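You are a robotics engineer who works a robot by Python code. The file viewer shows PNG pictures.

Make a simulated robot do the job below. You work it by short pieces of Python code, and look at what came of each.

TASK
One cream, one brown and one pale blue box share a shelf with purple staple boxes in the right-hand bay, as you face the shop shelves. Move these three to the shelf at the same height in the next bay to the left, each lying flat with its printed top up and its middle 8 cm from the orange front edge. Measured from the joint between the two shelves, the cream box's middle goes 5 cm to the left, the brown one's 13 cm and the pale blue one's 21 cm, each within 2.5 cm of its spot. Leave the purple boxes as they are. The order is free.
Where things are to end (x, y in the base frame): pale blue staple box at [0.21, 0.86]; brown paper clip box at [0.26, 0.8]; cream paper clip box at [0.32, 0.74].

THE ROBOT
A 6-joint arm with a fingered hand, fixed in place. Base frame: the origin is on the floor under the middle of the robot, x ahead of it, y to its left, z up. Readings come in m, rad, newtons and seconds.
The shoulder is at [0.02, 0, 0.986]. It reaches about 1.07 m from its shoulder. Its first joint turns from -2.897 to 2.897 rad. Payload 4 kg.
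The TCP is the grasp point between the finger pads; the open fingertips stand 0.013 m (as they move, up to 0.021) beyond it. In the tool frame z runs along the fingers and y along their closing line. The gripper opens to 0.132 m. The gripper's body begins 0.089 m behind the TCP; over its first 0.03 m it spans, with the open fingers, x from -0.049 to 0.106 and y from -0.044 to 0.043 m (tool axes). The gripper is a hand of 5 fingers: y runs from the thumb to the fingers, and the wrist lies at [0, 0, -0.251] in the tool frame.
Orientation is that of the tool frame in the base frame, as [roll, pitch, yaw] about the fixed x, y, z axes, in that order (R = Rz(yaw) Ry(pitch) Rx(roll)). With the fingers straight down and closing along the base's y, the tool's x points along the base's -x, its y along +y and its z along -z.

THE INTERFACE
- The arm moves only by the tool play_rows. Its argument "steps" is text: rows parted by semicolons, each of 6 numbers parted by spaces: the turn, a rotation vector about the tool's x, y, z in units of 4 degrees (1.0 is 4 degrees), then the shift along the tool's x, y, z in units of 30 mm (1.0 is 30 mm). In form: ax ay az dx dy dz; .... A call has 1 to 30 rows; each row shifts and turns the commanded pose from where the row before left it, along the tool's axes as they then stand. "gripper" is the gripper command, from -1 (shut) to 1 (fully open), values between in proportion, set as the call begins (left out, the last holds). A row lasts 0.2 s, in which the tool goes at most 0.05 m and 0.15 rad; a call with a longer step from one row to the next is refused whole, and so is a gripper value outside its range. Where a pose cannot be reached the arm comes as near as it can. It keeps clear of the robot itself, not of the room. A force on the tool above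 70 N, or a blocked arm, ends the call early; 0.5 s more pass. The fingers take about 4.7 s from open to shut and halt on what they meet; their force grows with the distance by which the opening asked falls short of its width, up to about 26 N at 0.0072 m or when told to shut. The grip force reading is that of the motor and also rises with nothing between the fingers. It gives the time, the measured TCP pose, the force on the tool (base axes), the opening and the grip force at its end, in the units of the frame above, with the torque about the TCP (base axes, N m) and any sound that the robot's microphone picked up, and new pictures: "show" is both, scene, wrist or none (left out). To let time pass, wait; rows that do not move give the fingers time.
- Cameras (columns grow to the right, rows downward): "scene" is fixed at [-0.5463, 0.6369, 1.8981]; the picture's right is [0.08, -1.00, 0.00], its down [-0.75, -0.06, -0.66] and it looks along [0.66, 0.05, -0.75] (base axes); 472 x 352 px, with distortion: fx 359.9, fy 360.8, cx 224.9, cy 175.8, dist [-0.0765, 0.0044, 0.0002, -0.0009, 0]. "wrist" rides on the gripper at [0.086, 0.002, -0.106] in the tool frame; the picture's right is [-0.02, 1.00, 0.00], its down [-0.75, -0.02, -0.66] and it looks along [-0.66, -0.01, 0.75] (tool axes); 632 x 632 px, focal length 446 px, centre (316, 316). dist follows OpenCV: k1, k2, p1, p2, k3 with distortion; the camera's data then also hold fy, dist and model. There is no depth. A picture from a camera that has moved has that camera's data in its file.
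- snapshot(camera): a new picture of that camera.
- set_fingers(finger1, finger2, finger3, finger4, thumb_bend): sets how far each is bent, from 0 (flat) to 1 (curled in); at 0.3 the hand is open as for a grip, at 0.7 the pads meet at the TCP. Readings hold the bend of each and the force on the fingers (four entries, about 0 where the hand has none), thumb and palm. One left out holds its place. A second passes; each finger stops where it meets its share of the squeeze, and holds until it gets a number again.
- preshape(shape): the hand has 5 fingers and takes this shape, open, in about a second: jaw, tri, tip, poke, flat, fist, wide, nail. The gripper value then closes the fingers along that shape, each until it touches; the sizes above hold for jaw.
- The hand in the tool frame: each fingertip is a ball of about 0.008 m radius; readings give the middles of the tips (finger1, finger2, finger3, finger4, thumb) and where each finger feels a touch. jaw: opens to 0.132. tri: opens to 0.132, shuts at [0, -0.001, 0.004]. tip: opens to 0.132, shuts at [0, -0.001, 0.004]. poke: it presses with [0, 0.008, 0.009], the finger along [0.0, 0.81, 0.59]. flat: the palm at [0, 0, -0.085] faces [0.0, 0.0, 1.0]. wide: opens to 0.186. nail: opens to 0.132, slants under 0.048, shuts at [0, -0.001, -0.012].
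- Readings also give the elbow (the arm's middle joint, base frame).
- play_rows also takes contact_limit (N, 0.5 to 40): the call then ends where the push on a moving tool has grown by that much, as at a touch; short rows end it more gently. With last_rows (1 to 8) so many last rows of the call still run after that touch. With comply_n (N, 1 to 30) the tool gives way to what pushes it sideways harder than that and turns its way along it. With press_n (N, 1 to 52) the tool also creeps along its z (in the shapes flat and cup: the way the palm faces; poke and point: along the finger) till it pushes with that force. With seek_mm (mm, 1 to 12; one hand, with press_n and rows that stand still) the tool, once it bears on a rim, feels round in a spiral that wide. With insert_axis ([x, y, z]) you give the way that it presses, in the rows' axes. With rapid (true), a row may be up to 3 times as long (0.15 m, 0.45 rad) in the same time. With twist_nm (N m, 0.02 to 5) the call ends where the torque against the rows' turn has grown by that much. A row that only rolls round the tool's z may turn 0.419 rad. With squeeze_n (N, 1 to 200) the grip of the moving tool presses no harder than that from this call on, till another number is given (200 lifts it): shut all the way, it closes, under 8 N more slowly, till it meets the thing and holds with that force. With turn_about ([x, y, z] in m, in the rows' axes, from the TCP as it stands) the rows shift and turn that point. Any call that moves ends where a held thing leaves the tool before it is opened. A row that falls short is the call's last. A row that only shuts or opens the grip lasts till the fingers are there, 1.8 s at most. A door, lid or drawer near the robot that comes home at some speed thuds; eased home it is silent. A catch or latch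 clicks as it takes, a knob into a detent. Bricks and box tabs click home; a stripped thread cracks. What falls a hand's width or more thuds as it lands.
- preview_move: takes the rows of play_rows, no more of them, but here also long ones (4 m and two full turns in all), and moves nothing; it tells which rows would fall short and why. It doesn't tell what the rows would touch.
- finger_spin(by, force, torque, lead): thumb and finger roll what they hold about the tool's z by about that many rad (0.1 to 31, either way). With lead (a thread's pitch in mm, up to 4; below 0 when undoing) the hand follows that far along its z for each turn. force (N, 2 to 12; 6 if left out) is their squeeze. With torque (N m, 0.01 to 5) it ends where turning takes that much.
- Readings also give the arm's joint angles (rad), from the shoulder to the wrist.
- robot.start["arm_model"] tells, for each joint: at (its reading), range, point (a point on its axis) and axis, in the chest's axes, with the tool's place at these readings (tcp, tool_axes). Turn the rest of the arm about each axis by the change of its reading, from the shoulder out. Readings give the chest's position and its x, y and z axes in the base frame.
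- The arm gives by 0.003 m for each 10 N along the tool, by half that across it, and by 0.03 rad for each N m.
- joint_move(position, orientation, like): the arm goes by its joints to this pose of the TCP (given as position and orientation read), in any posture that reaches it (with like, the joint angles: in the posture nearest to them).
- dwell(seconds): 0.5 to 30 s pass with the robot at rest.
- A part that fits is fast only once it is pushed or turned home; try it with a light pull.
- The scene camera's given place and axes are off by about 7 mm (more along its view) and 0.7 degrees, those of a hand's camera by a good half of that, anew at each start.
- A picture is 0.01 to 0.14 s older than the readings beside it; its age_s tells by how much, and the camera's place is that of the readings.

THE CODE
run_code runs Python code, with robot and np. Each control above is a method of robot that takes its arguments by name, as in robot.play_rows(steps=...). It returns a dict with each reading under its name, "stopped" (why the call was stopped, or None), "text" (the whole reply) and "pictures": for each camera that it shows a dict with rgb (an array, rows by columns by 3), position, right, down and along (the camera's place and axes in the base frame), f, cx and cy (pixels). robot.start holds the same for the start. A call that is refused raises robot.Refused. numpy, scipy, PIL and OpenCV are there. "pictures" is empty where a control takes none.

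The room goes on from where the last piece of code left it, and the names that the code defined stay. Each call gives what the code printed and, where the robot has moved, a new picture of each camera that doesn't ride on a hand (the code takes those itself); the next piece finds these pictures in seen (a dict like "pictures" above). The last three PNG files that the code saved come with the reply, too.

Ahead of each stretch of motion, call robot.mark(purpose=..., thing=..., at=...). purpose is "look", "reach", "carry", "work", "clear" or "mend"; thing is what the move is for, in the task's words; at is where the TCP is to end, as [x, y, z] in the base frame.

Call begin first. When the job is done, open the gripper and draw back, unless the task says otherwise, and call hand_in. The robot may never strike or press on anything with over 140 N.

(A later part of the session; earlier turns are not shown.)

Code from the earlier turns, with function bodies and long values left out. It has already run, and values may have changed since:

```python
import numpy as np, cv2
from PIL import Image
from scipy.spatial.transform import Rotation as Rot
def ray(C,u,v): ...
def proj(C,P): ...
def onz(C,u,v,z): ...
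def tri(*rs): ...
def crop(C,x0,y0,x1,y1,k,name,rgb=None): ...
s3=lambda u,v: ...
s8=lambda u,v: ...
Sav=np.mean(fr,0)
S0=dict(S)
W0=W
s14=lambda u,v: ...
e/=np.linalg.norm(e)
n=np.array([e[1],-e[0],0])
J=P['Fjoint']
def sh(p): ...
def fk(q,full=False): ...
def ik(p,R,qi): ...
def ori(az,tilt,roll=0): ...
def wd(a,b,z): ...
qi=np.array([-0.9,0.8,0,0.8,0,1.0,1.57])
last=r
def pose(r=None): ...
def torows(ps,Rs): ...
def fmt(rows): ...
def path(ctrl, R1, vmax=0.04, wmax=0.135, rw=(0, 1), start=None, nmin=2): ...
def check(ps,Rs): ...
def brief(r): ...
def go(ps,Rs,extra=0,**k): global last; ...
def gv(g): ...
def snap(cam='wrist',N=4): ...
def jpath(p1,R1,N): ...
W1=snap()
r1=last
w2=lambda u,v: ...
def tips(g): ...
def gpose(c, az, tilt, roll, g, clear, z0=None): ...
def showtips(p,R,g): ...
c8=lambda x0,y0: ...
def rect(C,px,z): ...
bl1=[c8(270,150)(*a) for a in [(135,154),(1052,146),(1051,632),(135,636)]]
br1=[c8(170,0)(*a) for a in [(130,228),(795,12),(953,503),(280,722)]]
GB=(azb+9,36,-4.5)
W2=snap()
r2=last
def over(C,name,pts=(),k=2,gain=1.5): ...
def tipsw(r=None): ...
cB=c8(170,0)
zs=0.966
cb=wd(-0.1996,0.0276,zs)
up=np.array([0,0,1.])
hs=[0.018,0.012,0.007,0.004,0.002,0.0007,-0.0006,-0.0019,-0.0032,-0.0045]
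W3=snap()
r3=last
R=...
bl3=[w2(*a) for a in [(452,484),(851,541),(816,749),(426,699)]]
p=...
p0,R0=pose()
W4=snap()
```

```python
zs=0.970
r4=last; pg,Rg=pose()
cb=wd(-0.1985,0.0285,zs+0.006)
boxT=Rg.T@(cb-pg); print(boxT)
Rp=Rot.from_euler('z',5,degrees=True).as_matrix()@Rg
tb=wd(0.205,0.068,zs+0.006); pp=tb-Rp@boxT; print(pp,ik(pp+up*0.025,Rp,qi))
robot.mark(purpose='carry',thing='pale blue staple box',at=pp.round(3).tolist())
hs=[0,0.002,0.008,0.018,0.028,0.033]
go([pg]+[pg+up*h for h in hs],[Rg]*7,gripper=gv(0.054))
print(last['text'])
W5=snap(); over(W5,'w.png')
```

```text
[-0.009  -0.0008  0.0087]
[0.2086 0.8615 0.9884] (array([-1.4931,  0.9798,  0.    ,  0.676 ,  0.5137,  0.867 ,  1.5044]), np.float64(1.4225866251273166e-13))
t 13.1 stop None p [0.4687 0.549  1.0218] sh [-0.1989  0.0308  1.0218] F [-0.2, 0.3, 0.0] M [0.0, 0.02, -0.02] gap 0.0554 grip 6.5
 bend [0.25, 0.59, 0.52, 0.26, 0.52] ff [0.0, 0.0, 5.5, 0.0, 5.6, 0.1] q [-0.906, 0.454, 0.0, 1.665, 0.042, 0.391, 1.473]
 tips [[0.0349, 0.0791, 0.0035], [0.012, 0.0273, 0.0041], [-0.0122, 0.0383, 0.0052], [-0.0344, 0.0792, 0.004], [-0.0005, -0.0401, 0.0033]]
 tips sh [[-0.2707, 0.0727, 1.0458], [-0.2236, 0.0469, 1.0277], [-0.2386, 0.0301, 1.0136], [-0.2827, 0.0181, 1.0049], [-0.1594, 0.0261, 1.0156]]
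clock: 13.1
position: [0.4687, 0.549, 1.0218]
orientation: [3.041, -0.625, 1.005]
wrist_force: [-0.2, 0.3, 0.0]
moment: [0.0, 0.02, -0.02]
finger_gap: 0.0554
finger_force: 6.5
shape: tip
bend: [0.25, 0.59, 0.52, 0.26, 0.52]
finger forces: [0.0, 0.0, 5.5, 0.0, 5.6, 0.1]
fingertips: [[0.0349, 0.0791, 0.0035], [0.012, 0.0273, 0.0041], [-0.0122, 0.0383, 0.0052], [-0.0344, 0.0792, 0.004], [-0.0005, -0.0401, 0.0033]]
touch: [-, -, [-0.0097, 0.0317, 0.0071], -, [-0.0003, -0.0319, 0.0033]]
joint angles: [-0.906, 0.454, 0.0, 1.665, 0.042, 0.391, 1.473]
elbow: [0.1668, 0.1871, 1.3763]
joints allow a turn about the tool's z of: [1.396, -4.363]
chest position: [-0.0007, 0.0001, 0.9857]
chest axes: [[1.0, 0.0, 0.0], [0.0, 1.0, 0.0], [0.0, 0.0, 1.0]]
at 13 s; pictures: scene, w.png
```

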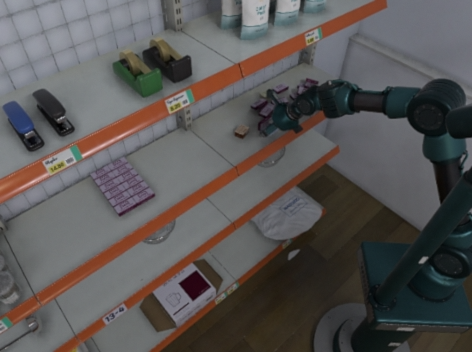

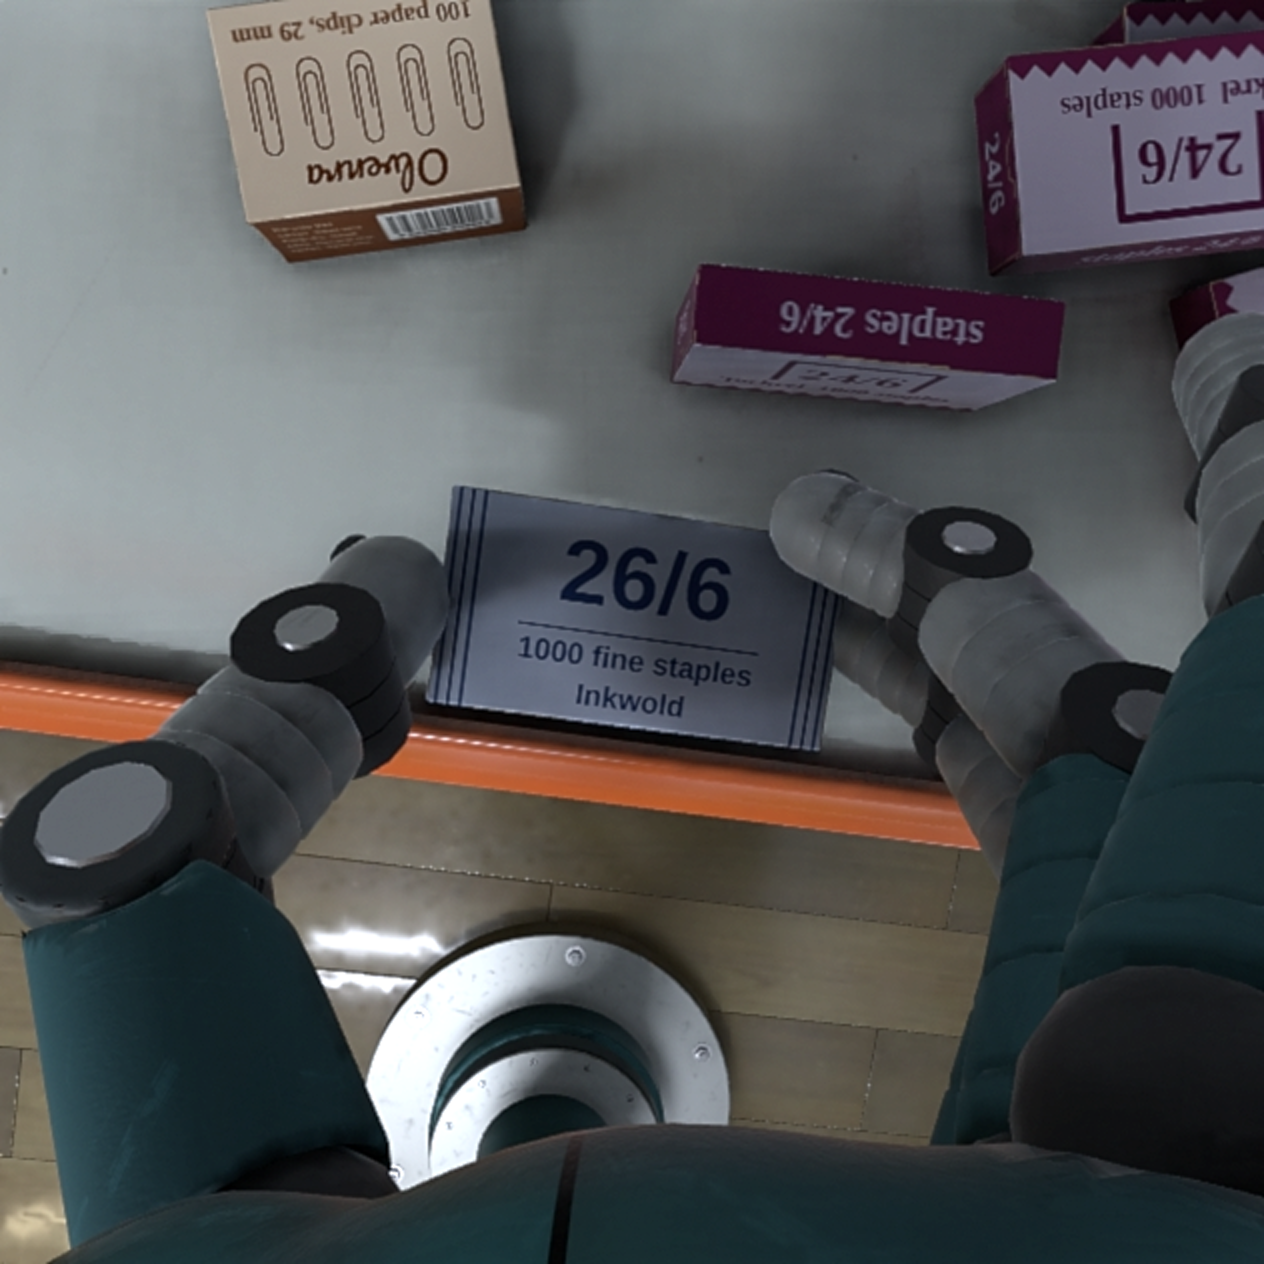

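```python
p0,R0=pose()
ps,Rs=path([p0+e*0.12+up*0.012,pp+up*0.036-e*0.08-n*0.01,pp+up*0.021],Rp,vmax=0.035)
print(robot.preview_move(steps=fmt(torows(ps,Rs)))['text'],len(ps))
go(ps,Rs)
W6=snap(); over(W6,'w.png',[wd(0.205,0.068,0.966)]); r6=last
S6=snap('scene'); crop(S6,100,90,300,250,6,'s.png')
```

```text
every row is in reach
fingertips at the last pose, as now bent (base frame): [[0.291, 0.849, 1.035], [0.238, 0.86, 1.017], [0.239, 0.837, 1.003], [0.264, 0.799, 0.994], [0.176, 0.885, 1.005]] 15
t 14.5 stop stopped in row 5: the held thing left the tool; the commanded pose is now the measured one p [0.3831 0.6443 1.0269] sh [-0.071   0.0383  1.0269] F [0.1, 0.3, 0.5] M [-0.01, 0.02, 0.01] gap 0.0533 grip 0.0
 bend [0.03, 0.54, 0.54, 0.04, 0.54] ff [0.1, 0.0, 0.0, 0.0, 0.0, 0.0] q [-1.134, 0.522, 0.0, 1.529, 0.183, 0.473, 1.58]
 tips [[0.035, 0.101, -0.011], [0.0118, 0.0348, 0.0052], [-0.0122, 0.0347, 0.0049], [-0.0352, 0.1003, -0.01], [-0.0003, -0.0375, 0.0028]]
 tips sh [[-0.164, 0.077, 1.0643], [-0.1028, 0.0567, 1.0324], [-0.1072, 0.0376, 1.0186], [-0.1764, 0.022, 1.0225], [-0.0342, 0.0332, 1.0215]]
at 14 s; pictures: scene, w.png, s.png
```

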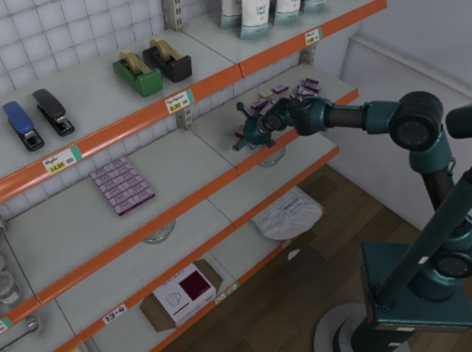

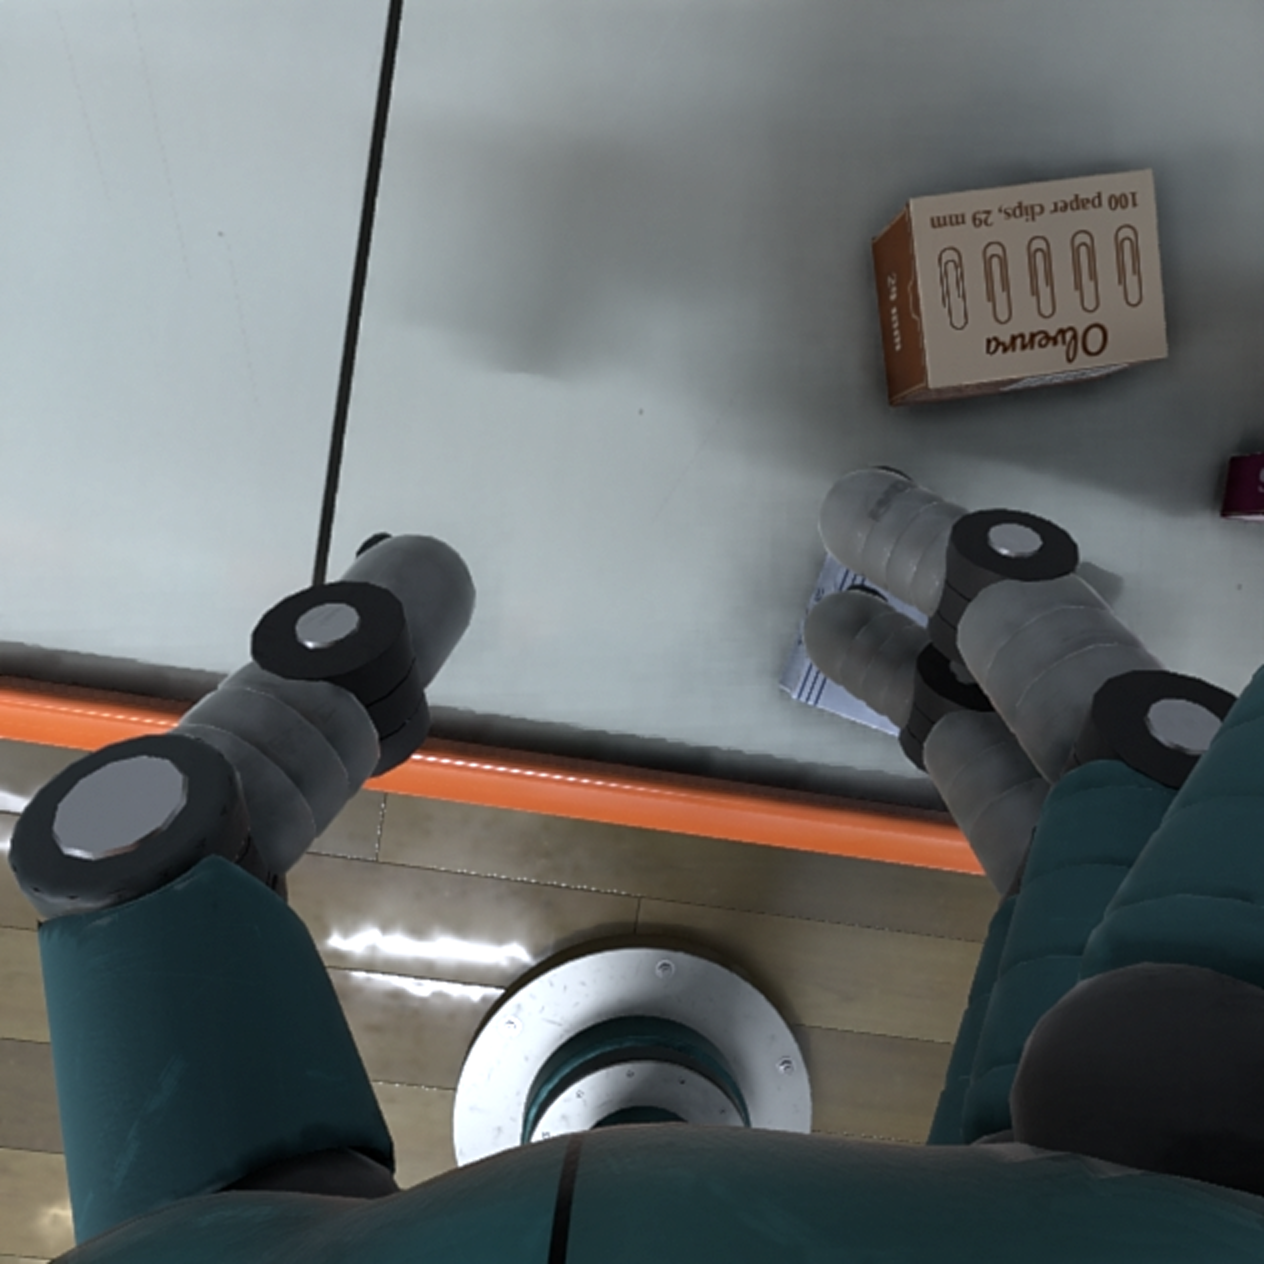

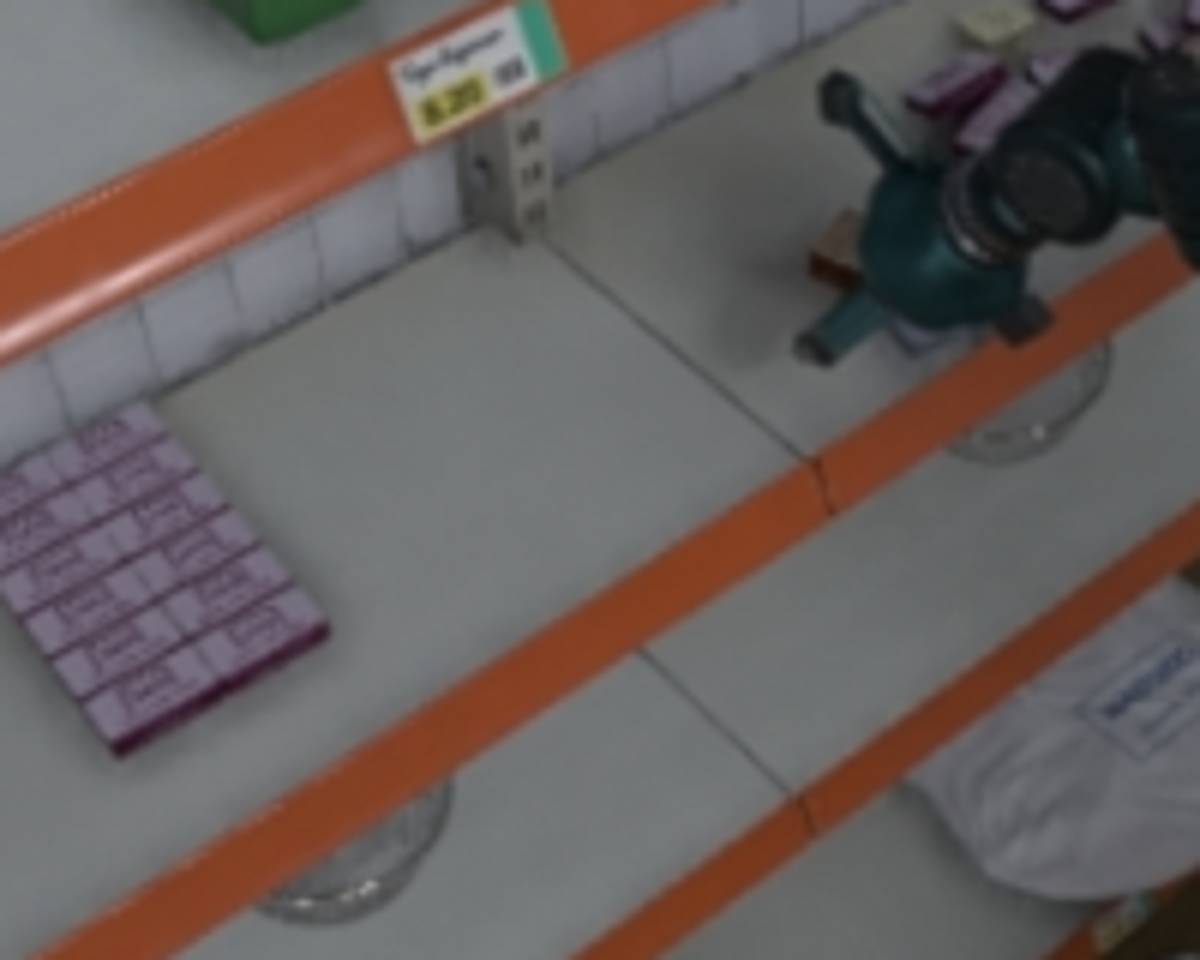

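```python
crop(W6,370,255,490,385,8,'a.png',np.clip(W6['rgb']*1.6,0,255).astype(np.uint8))
zt=0.9805
a=onz(W6,*w2(793,696),zt); b=onz(W6,*w2(897,735),zt); c=onz(W6,*w2(832,560),zt)
print(sh(a),sh(b),sh(c)); d=(b-a)/np.linalg.norm(b-a); azb=np.degrees(np.arctan2(d[1],d[0]))+90
cb=a+d*0.032+np.cross(up,d)*0.0173; print(azb,sh(cb))
print('joint',sh(onz(W6,*w2(396,2),.9685)),sh(onz(W6,*w2(319,580),.9685)),sh(onz(W1,*w2(45,500),.9685)),sh(onz(W1,*w2(50,5),.9685)))
br6=[w2(*a) for a in [(909,199),(1151,169),(1168,357),(928,388)]]
for a,b in zip(br1,br6):
    p,er=tri(ray(W1,*a),ray(W6,*b)); print('br',sh(p),er)
p,er=tri(ray(W6,*w2(892,407)),ray(W5,*w2(290,263)),ray(W1,*cB(360,870))); print('brFLb',sh(p),er)
p,er=tri(ray(W6,*br6[3]),ray(W5,*w2(249,222)),ray(W1,*br1[3])); print('brFLt',sh(p),er)
def ortho(C,z,e0,e1,n0,n1,name,k=3000,gain=1.7,marks=()):
    E,N=np.meshgrid(np.arange(e0,e1,-1/k),np.arange(n1,n0,-1/k))
    Pw=J+E[...,None]*e+N[...,None]*n; Pw[...,2]=z
    uv=proj(C,Pw.reshape(-1,3)).reshape(*E.shape,2).astype(np.float32)
    im=cv2.remap(np.clip(C['rgb']*gain,0,255).astype(np.uint8),uv[...,0],uv[...,1],cv2.INTER_CUBIC)
    for x in np.arange(np.ceil(e1/.05)*.05,e0,.05):
        u=int((e0-x)*k); cv2.line(im,(u,0),(u,im.shape[0]),(255,255,0),1); cv2.putText(im,'%.2f'%x,(u+2,14),0,.5,(255,255,0))
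    for y in np.arange(np.ceil(n0/.05)*.05,n1,.05):
        v=int((n1-y)*k); cv2.line(im,(0,v),(im.shape[1],v),(255,255,0),1); cv2.putText(im,'%.2f'%y,(2,v-2),0,.5,(255,255,0))
    for m,rr in marks:
        s_=sh(m); cv2.circle(im,(int((e0-s_[0])*k),int((n1-s_[1])*k)),int(rr*k),(0,255,0),1)
    Image.fromarray(im).save(name)
ortho(S0,0.981,-0.1,-0.56,-0.02,0.3,'o.png')
```

```text
[-0.1105  0.0221  0.9805] [-0.1342  0.017   0.9805] [-0.1138  0.0515  0.9805]
33.31160306496368 [-0.1454  0.0324  0.9805]
joint [-0.0083  0.1493  0.9685] [-0.0077  0.0305  0.9685] [-0.0085  0.0014  0.9685] [-0.009   0.1514  0.9685]
br [-0.1134  0.1207  0.9898] [0.0007, 0.0007]
br [-0.1595  0.1347  0.9902] [0.0006, 0.0006]
br [-0.1703  0.1004  0.9902] [0.0006, 0.0006]
br [-0.1238  0.0865  0.9892] [0.0008, 0.0008]
brFLb [-0.1243  0.0862  0.9683] [0.0008, 0.0001, 0.0007]
brFLt [-0.1238  0.0865  0.9893] [0.0008, 0.0, 0.0008]
at 14 s; pictures: a.png, o.png
```

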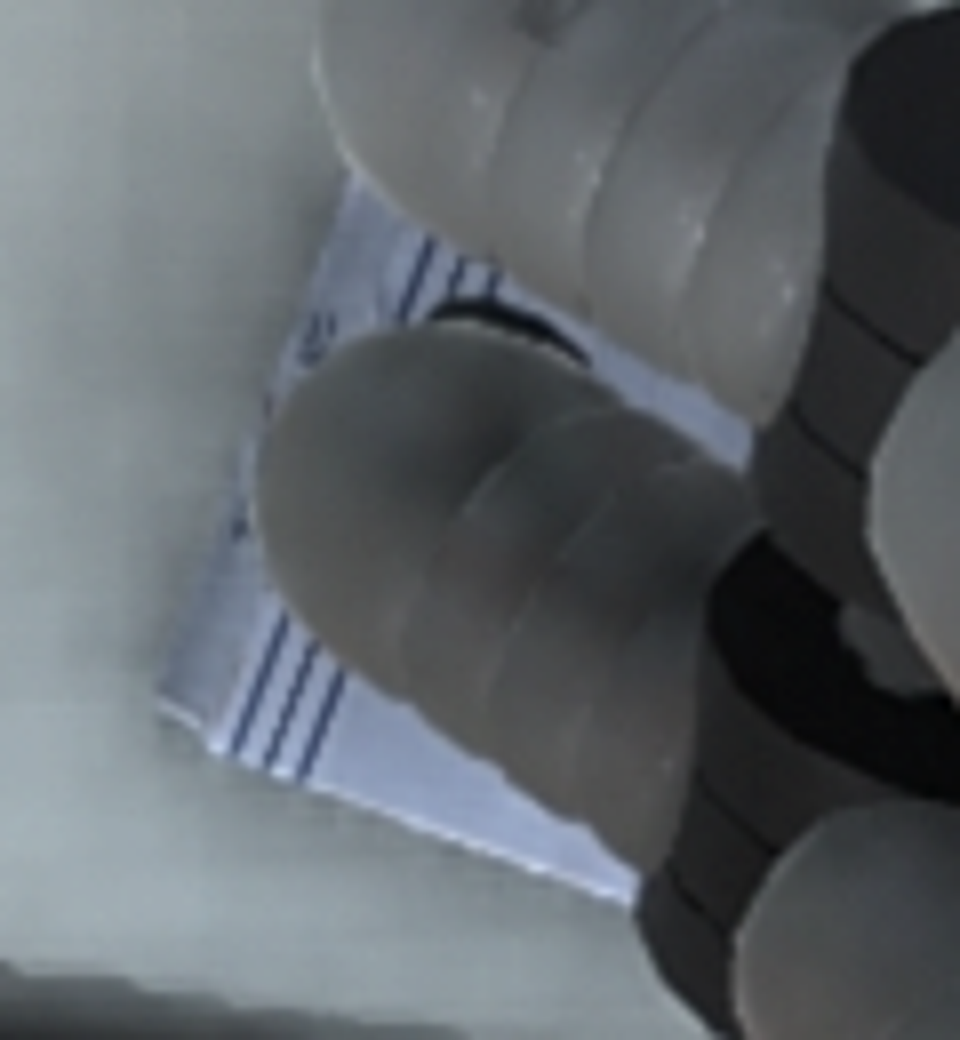

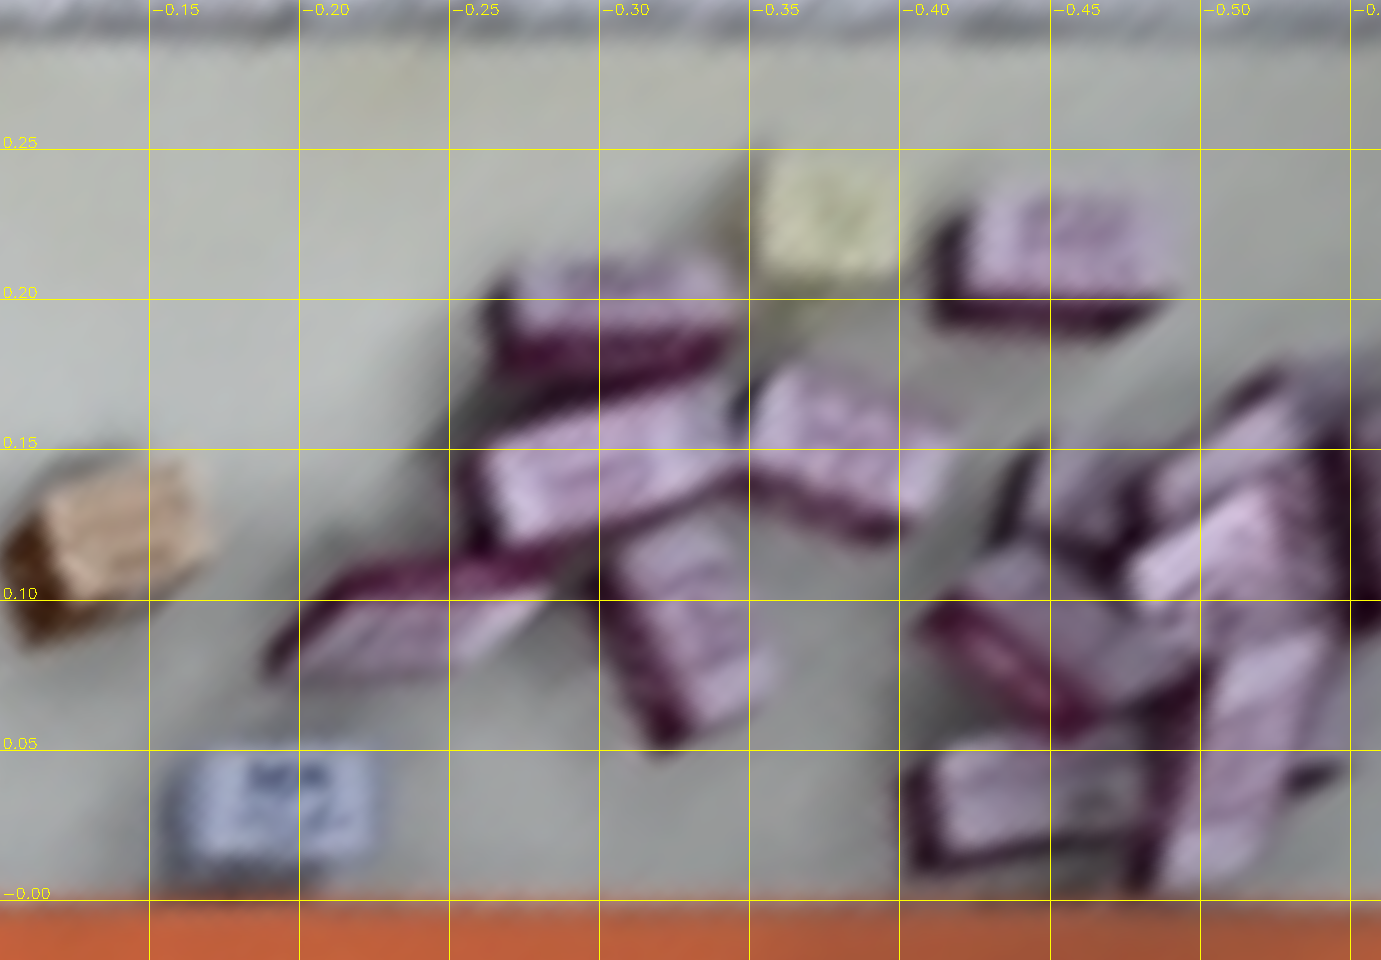

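```python
zs=0.9697
robot.mark(purpose='mend',thing='pale blue staple box',at=[round(cb[0],3),round(cb[1],3),0.988])
last=robot.set_fingers(finger3=0.60,finger4=0.0,thumb_bend=0.33); brief(last); print(last['text'])
Wx=snap(); over(Wx,'w.png')
```

```text
t 15.8 stop None p [0.3829 0.6445 1.027 ] sh [-0.0707  0.0383  1.027 ] F [0.3, 0.2, -0.1] M [0.03, -0.03, -0.01] gap 0.1409 grip 0.1
 bend [0.01, 0.54, 0.6, 0.0, 0.47] ff [0.1, 0.0, 0.1, 0.1, 0.0, 0.1] q [-1.133, 0.522, 0.0, 1.531, 0.18, 0.469, 1.58]
 tips [[0.0351, 0.1029, -0.0129], [0.0118, 0.0348, 0.0052], [-0.0123, 0.0254, 0.0045], [-0.0347, 0.1032, -0.0133], [0.0003, -0.049, 0.0043]]
 tips sh [[-0.1657, 0.0763, 1.0661], [-0.1025, 0.0567, 1.0325], [-0.0978, 0.0357, 1.0182], [-0.179, 0.021, 1.0256], [-0.0224, 0.0326, 1.0198]]
clock: 15.8
position: [0.3829, 0.6445, 1.027]
orientation: [3.044, -0.625, 1.023]
wrist_force: [0.3, 0.2, -0.1]
mean force: [-0.15, -0.01, -0.06]
moment: [0.03, -0.03, -0.01]
finger_gap: 0.1409
finger_force: 0.1
shape: fingers
bend: [0.01, 0.54, 0.6, 0.0, 0.47]
finger forces: [0.1, 0.0, 0.1, 0.1, 0.0, 0.1]
fingertips: [[0.0351, 0.1029, -0.0129], [0.0118, 0.0348, 0.0052], [-0.0123, 0.0254, 0.0045], [-0.0347, 0.1032, -0.0133], [0.0003, -0.049, 0.0043]]
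joint angles: [-1.133, 0.522, 0.0, 1.531, 0.18, 0.469, 1.58]
elbow: [0.1299, 0.24, 1.3587]
chest position: [-0.0007, 0.0001, 0.9857]
chest axes: [[1.0, 0.0, 0.0], [0.0, 1.0, 0.0], [0.0, 0.0, 1.0]]
at 16 s; pictures: scene, w.png
```

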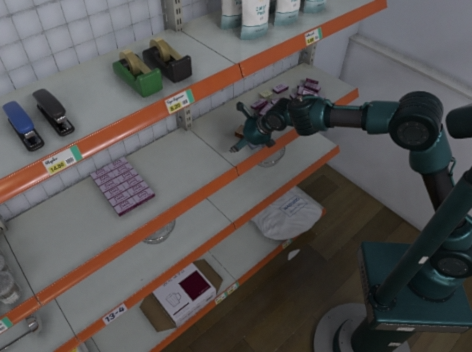

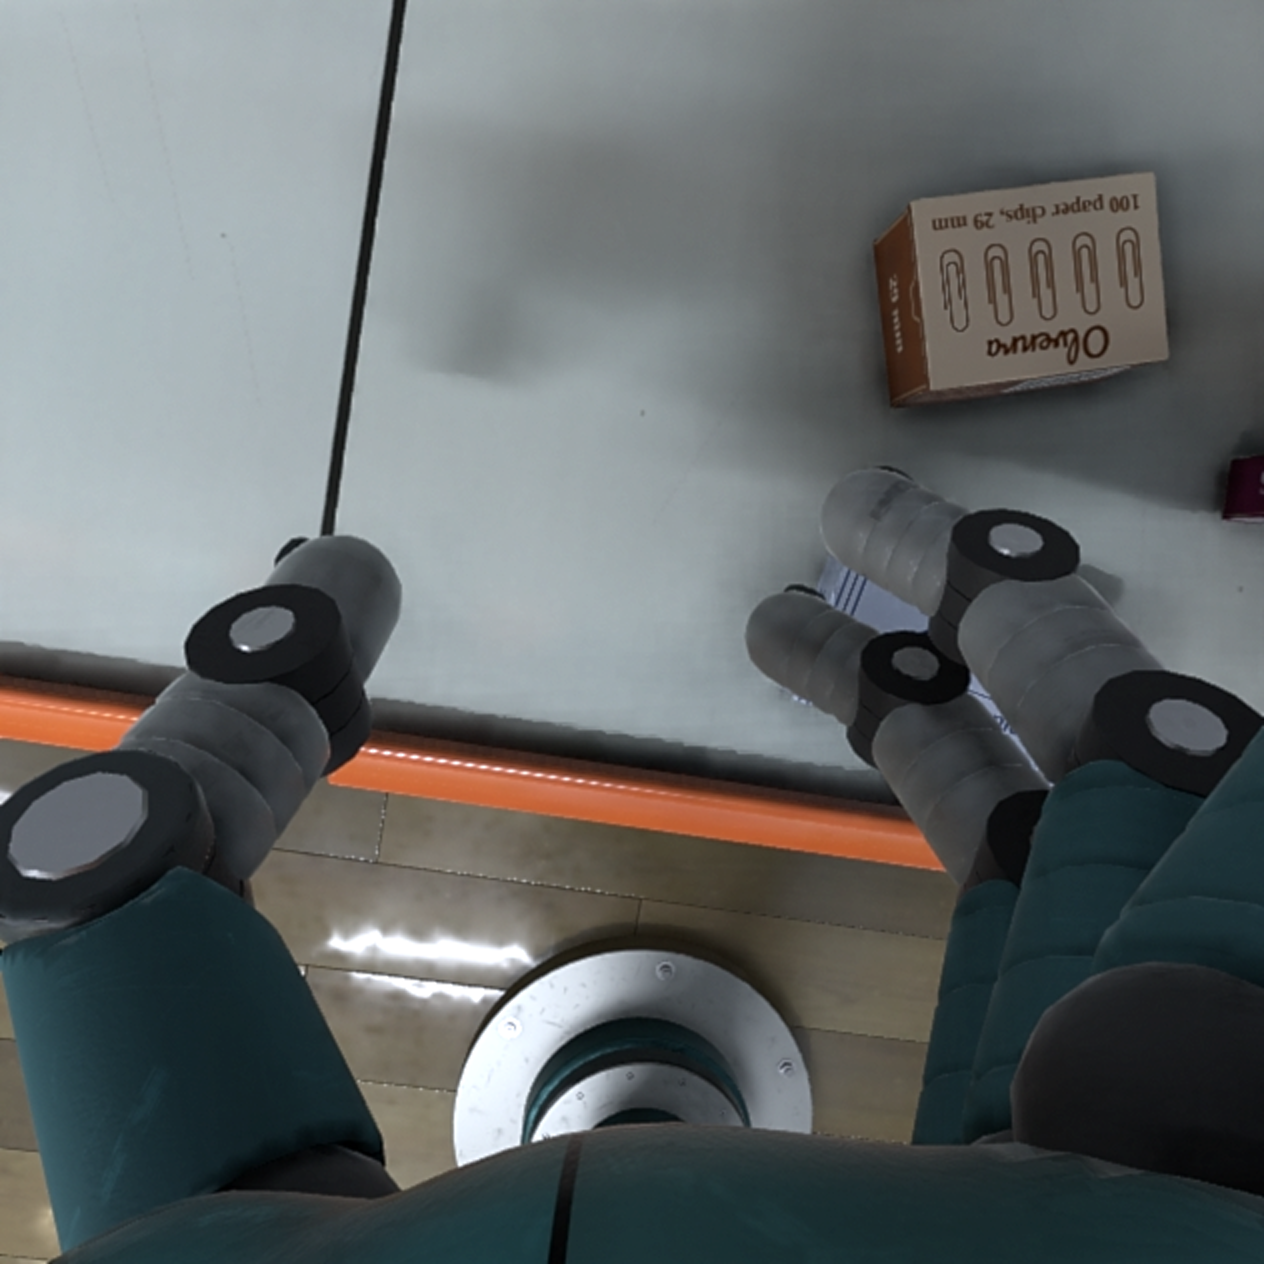

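```python
def gpose2(c,az,tilt,roll,f3,th,h3):
    # finger3 centre h3 above the shelf; middle of the pinch over c
    R=ori(az,tilt,roll); a=R@np.array(f3); b=R@np.array(th); u=(b-a)/np.linalg.norm(b-a)
    m=((a+u*.008)+(b-u*.0092))/2
    return np.array([c[0]-m[0],c[1]-m[1],zs+h3-a[2]]),R
GB=(azb+8,36,-5.5); f3=(-0.012,0.0165,0.005); th=(0,-0.063,0.004)
p,R=gpose2(cb,*GB,f3,th,0.028)
p0,R0=pose()
ps,Rs=path([np.r_[p[:2],p0[2]],p],R,vmax=0.02)
go(ps,Rs)
W7=snap(); over(W7,'w.png',[np.r_[cb[:2],0.9815]]); r7=last
```

```text
t 17.9 stop None p [0.448  0.5737 1.0095] sh [-0.1668  0.0338  1.0095] F [-0.8, -0.1, 0.4] M [0.0, 0.01, -0.01] gap 0.1478 grip 0.1
 bend [0.01, 0.54, 0.6, 0.0, 0.47] ff [0.0, 0.0, 0.1, 0.1, 0.1, 0.0] q [-1.058, 0.503, 0.0, 1.628, 0.295, 0.41, 1.67]
 tips [[0.0351, 0.1029, -0.0129], [0.0118, 0.0348, 0.0052], [-0.0123, 0.0254, 0.0045], [-0.0347, 0.1032, -0.0133], [-0.0004, -0.0558, 0.0037]]
 tips sh [[-0.2674, 0.0478, 1.0504], [-0.202, 0.044, 1.0156], [-0.1926, 0.0247, 1.0011], [-0.2678, -0.009, 1.0098], [-0.1118, 0.0393, 1.0009]]
at 18 s; pictures: scene, w.png
```

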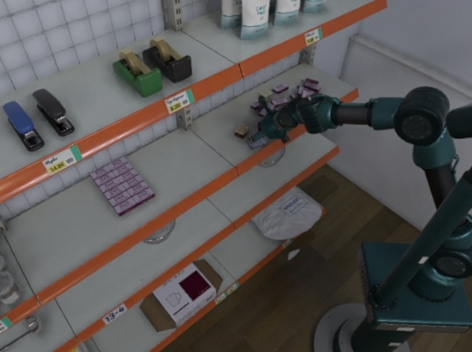

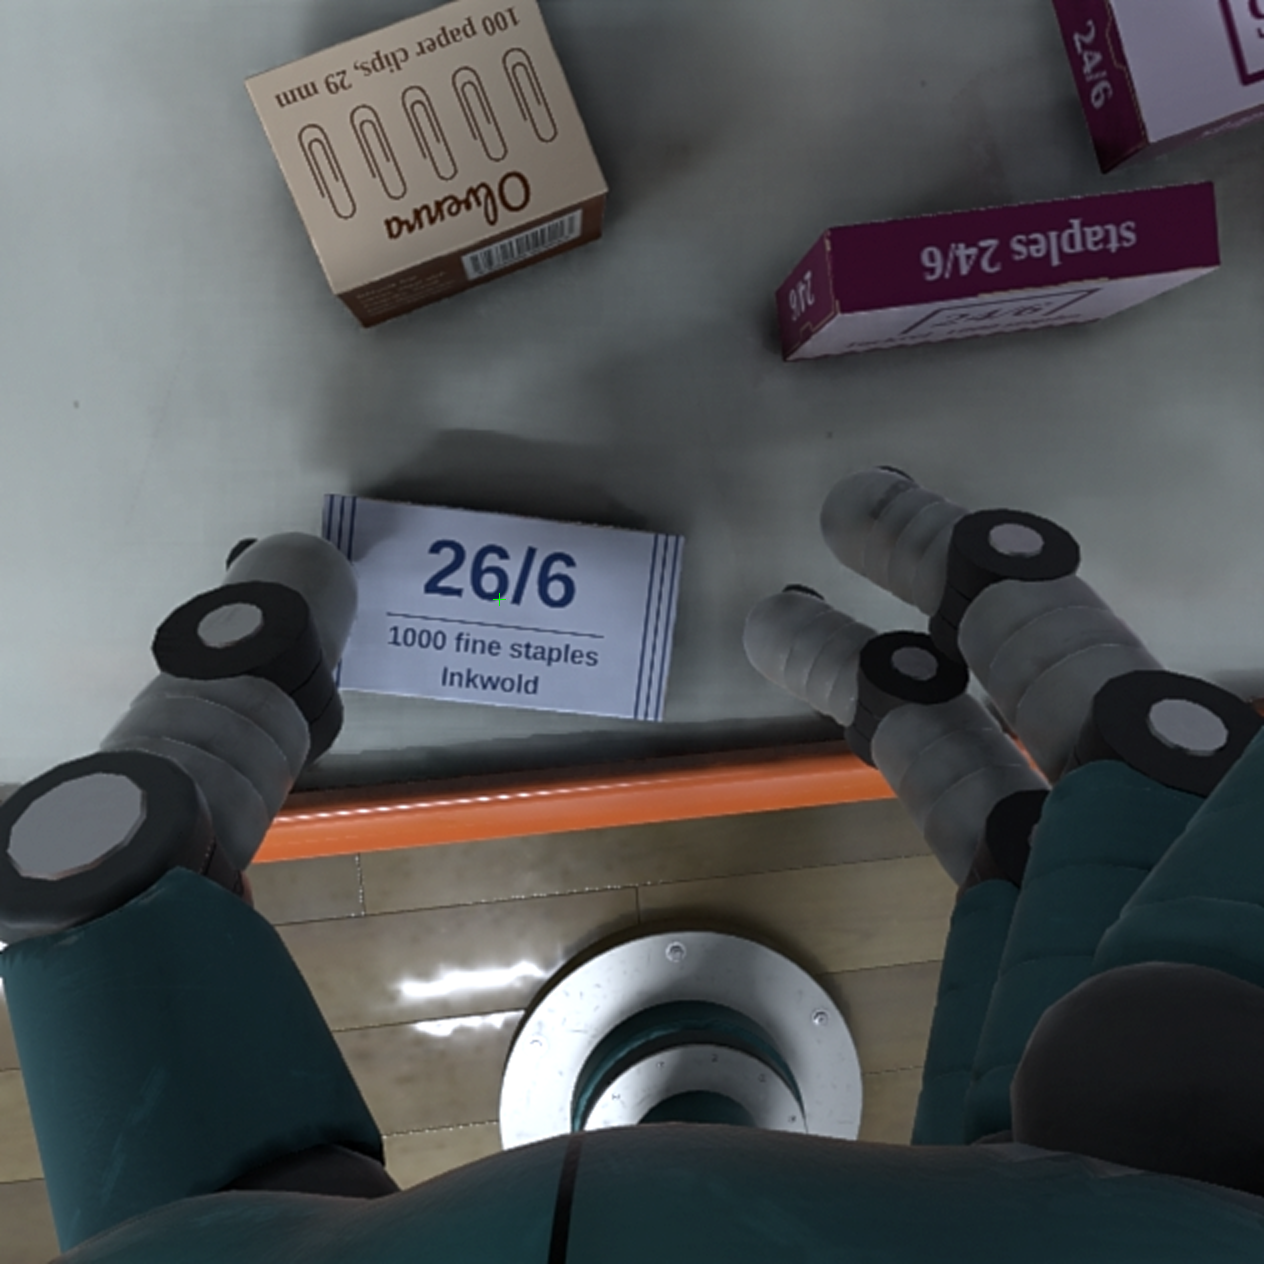

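```python
last=robot.set_fingers(thumb_bend=0.31); brief(last)
W7=snap(); over(W7,'w.png',[np.r_[cb[:2],0.9815]]); r7=last
```

```text
t 19.2 stop None p [0.4482 0.5738 1.0095] sh [-0.1669  0.034   1.0095] F [1.0, 0.0, -0.1] M [0.01, 0.01, -0.01] gap 0.1485 grip 0.1
 bend [0.01, 0.54, 0.6, 0.0, 0.52] ff [0.0, 0.0, 0.0, 0.1, 0.1, 0.0] q [-1.058, 0.503, 0.0, 1.628, 0.295, 0.41, 1.67]
 tips [[0.0351, 0.1029, -0.0129], [0.0118, 0.0348, 0.0052], [-0.0123, 0.0254, 0.0045], [-0.0347, 0.1032, -0.0133], [0.0005, -0.0562, 0.0064]]
 tips sh [[-0.2674, 0.0482, 1.0504], [-0.202, 0.0443, 1.0156], [-0.1927, 0.025, 1.0011], [-0.268, -0.0086, 1.0098], [-0.1118, 0.0418, 0.9992]]
at 19 s; pictures: scene, w.png
```

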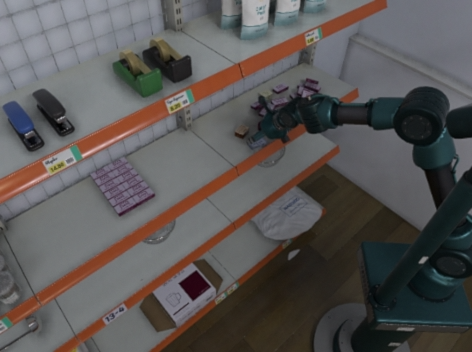

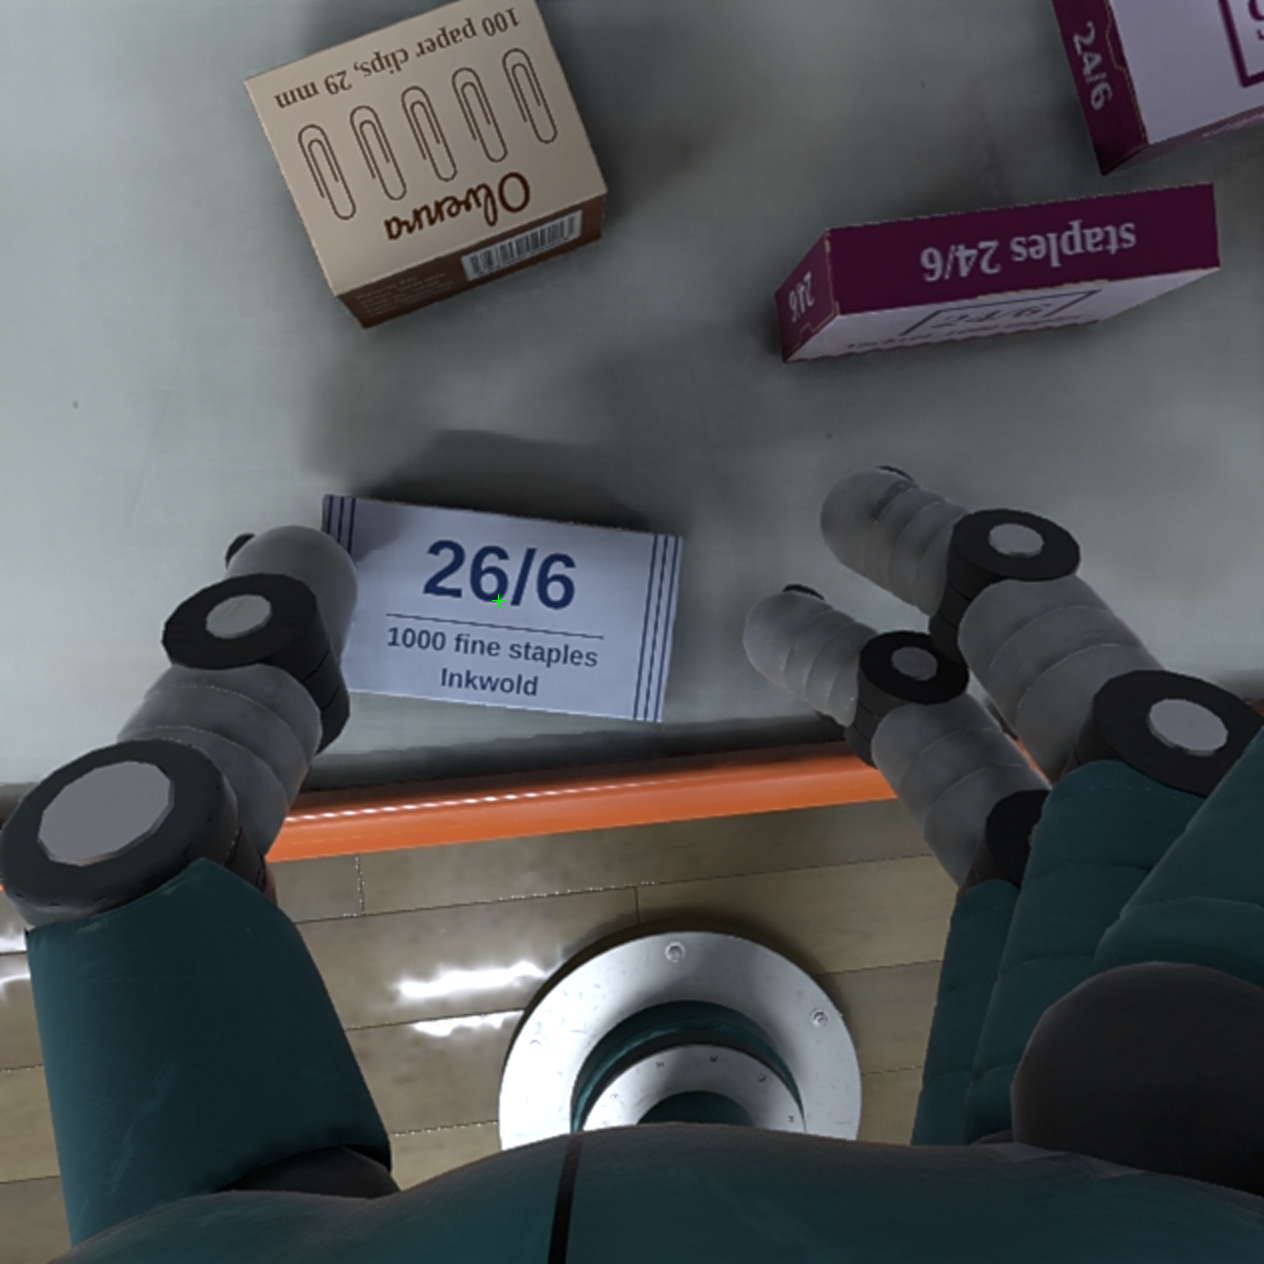

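```python
last=robot.set_fingers(finger2=0.45,finger3=0.53); brief(last)
W7=snap(); over(W7,'w.png',[np.r_[cb[:2],0.9815]]); r7=last
```

```text
t 20.6 stop None p [0.4482 0.5738 1.0095] sh [-0.1669  0.034   1.0095] F [-0.9, 0.4, -0.1] M [-0.02, -0.02, -0.01] gap 0.1552 grip 0.1
 bend [0.01, 0.45, 0.53, 0.0, 0.37] ff [0.0, 0.1, 0.0, 0.1, 0.1, 0.0] q [-1.058, 0.503, 0.0, 1.628, 0.295, 0.41, 1.67]
 tips [[0.0351, 0.1029, -0.0129], [0.0117, 0.0486, 0.0051], [-0.012, 0.0364, 0.0051], [-0.0347, 0.1032, -0.0133], [0.0, -0.063, 0.006]]
 tips sh [[-0.2674, 0.0482, 1.0504], [-0.2157, 0.0433, 1.017], [-0.2037, 0.0249, 1.0019], [-0.268, -0.0086, 1.0098], [-0.105, 0.0416, 0.9986]]
at 21 s; pictures: scene, w.png
```

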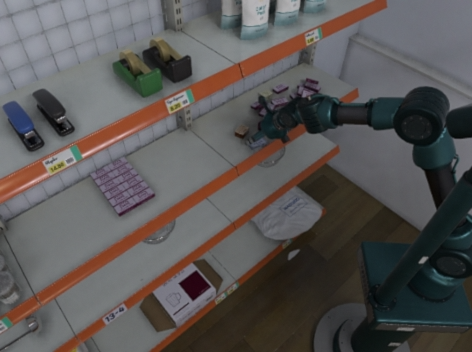

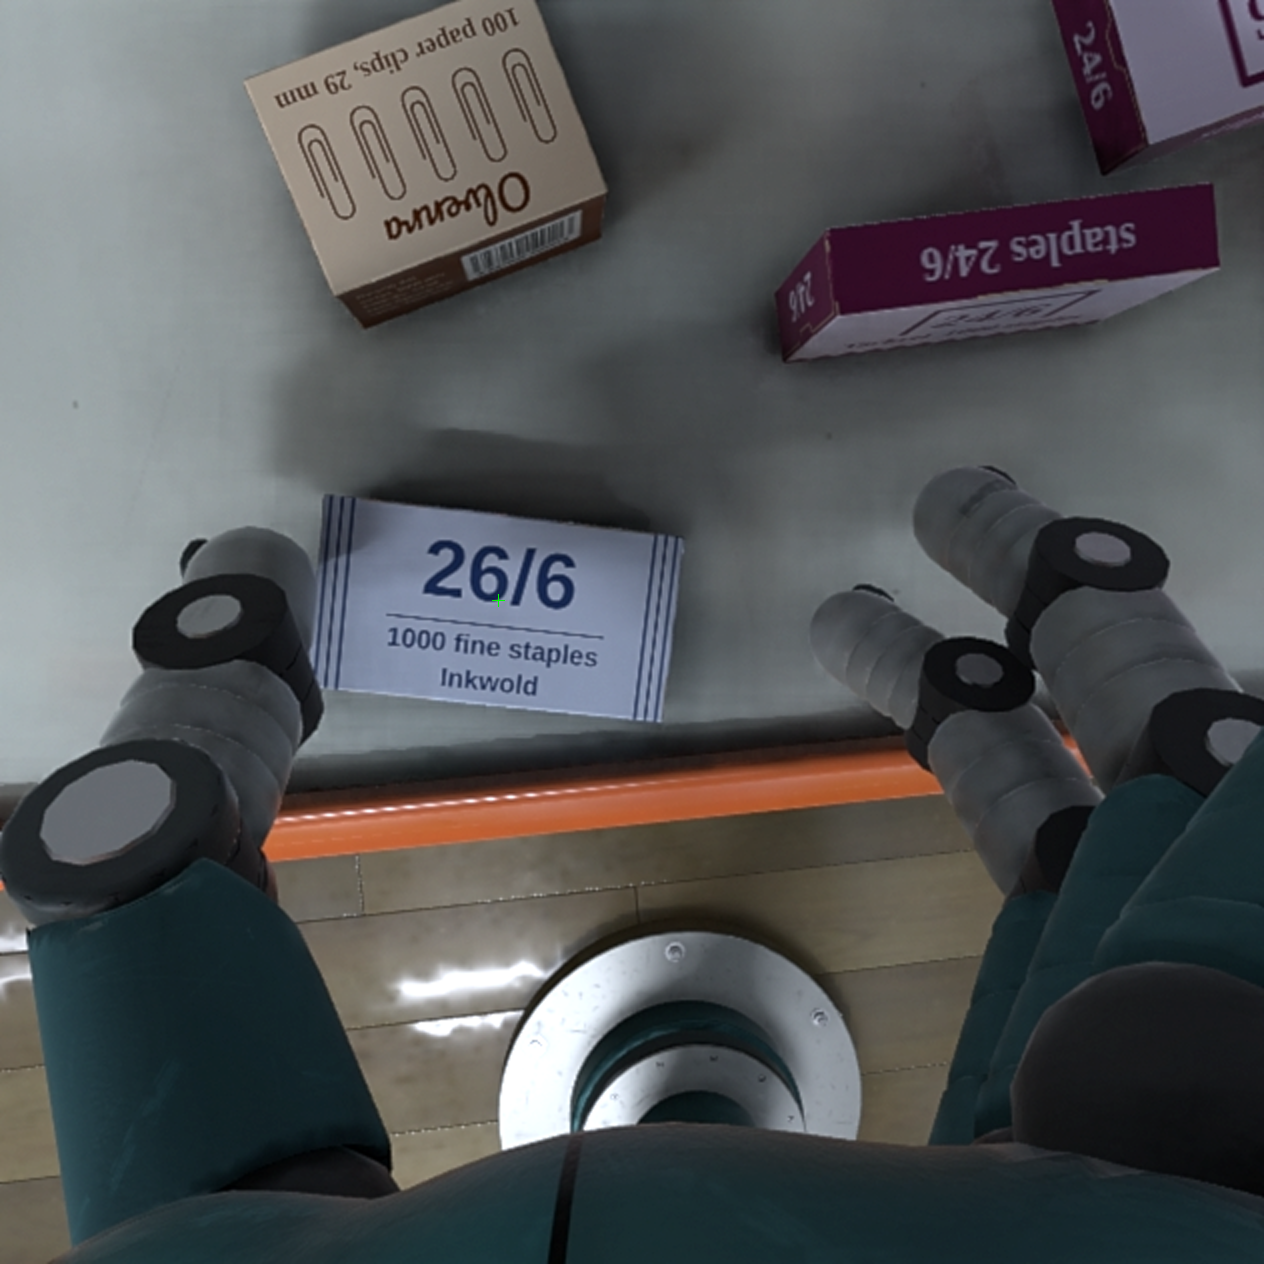

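```python
bl7=[w2(*a) for a in [(323,494),(683,536),(660,722),(311,687)]]
cb,azb=rect(W7,bl7,0.9812)
cb=cb+e*0.001
GB=(azb+9,36,-5.0); f3=(-0.012,0.0195,0.005); th=(0,-0.0635,0.006)
p,R=gpose2(cb,*GB,f3,th,0.0104)
p0,R0=pose(); print(p0-p, sh(p+R@np.array(th)),sh(p+R@np.array(f3)),sh(p+R@np.array([-0.0347,0.1032,-0.0133])))
hs=[0.016,0.010,0.005,0.0025,0.001,0,-0.001,-0.002,-0.003]
go([p0]+[p+up*h for h in hs],[R0]+[R]*len(hs),contact_limit=2.0)
def touches(r=None):
    r=r or last; p,R=pose(r); print(' touch',r.get('touch'))
    for t,f in zip(r.get('touch') or [],r['fingertips']):
        if isinstance(t,(list,tuple,np.ndarray)): print('   ',sh(p+R@np.array(t)),'rel',sh(p+R@np.array(t))-sh(p+R@np.array(f)))
touches()
W8=snap(); over(W8,'w.png'); r8=last
```

```text
c [0.4301 0.5866 0.9812] sh [-0.145   0.0304  0.9812] sides [0.0645 0.0347 0.0635 0.0345] az 34.1
[0.0034 0.0004 0.02  ] [-0.1021  0.0372  0.9791] [-0.1848  0.0237  0.9801] [-0.2669 -0.0086  0.9889]
t 22.4 stop stopped in row 7: the force on the tool changed by as much as was asked; the commanded pose now lies on the row's line, as far along as the tool got p [0.4443 0.5723 0.9898] sh [-0.1652  0.0302  0.9898] F [-0.7, -0.1, -0.1] M [0.0, 0.01, 0.0] gap 0.1666 grip 0.0
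 bend [0.01, 0.45, 0.53, 0.0, 0.32] ff [0.0, 0.1, 0.0, 0.0, 0.0, 0.0] q [-1.052, 0.515, 0.0, 1.662, 0.269, 0.37, 1.676]
 tips [[0.0351, 0.1029, -0.0129], [0.0117, 0.0486, 0.0051], [-0.012, 0.0364, 0.0051], [-0.0347, 0.1032, -0.0133], [-0.0001, -0.0744, 0.0037]]
 tips sh [[-0.2658, 0.0461, 1.03], [-0.2139, 0.0402, 0.9969], [-0.202, 0.0216, 0.982], [-0.2669, -0.0109, 0.9897], [-0.0915, 0.0359, 0.98]]
 touch None
at 22 s; pictures: scene, w.png
```

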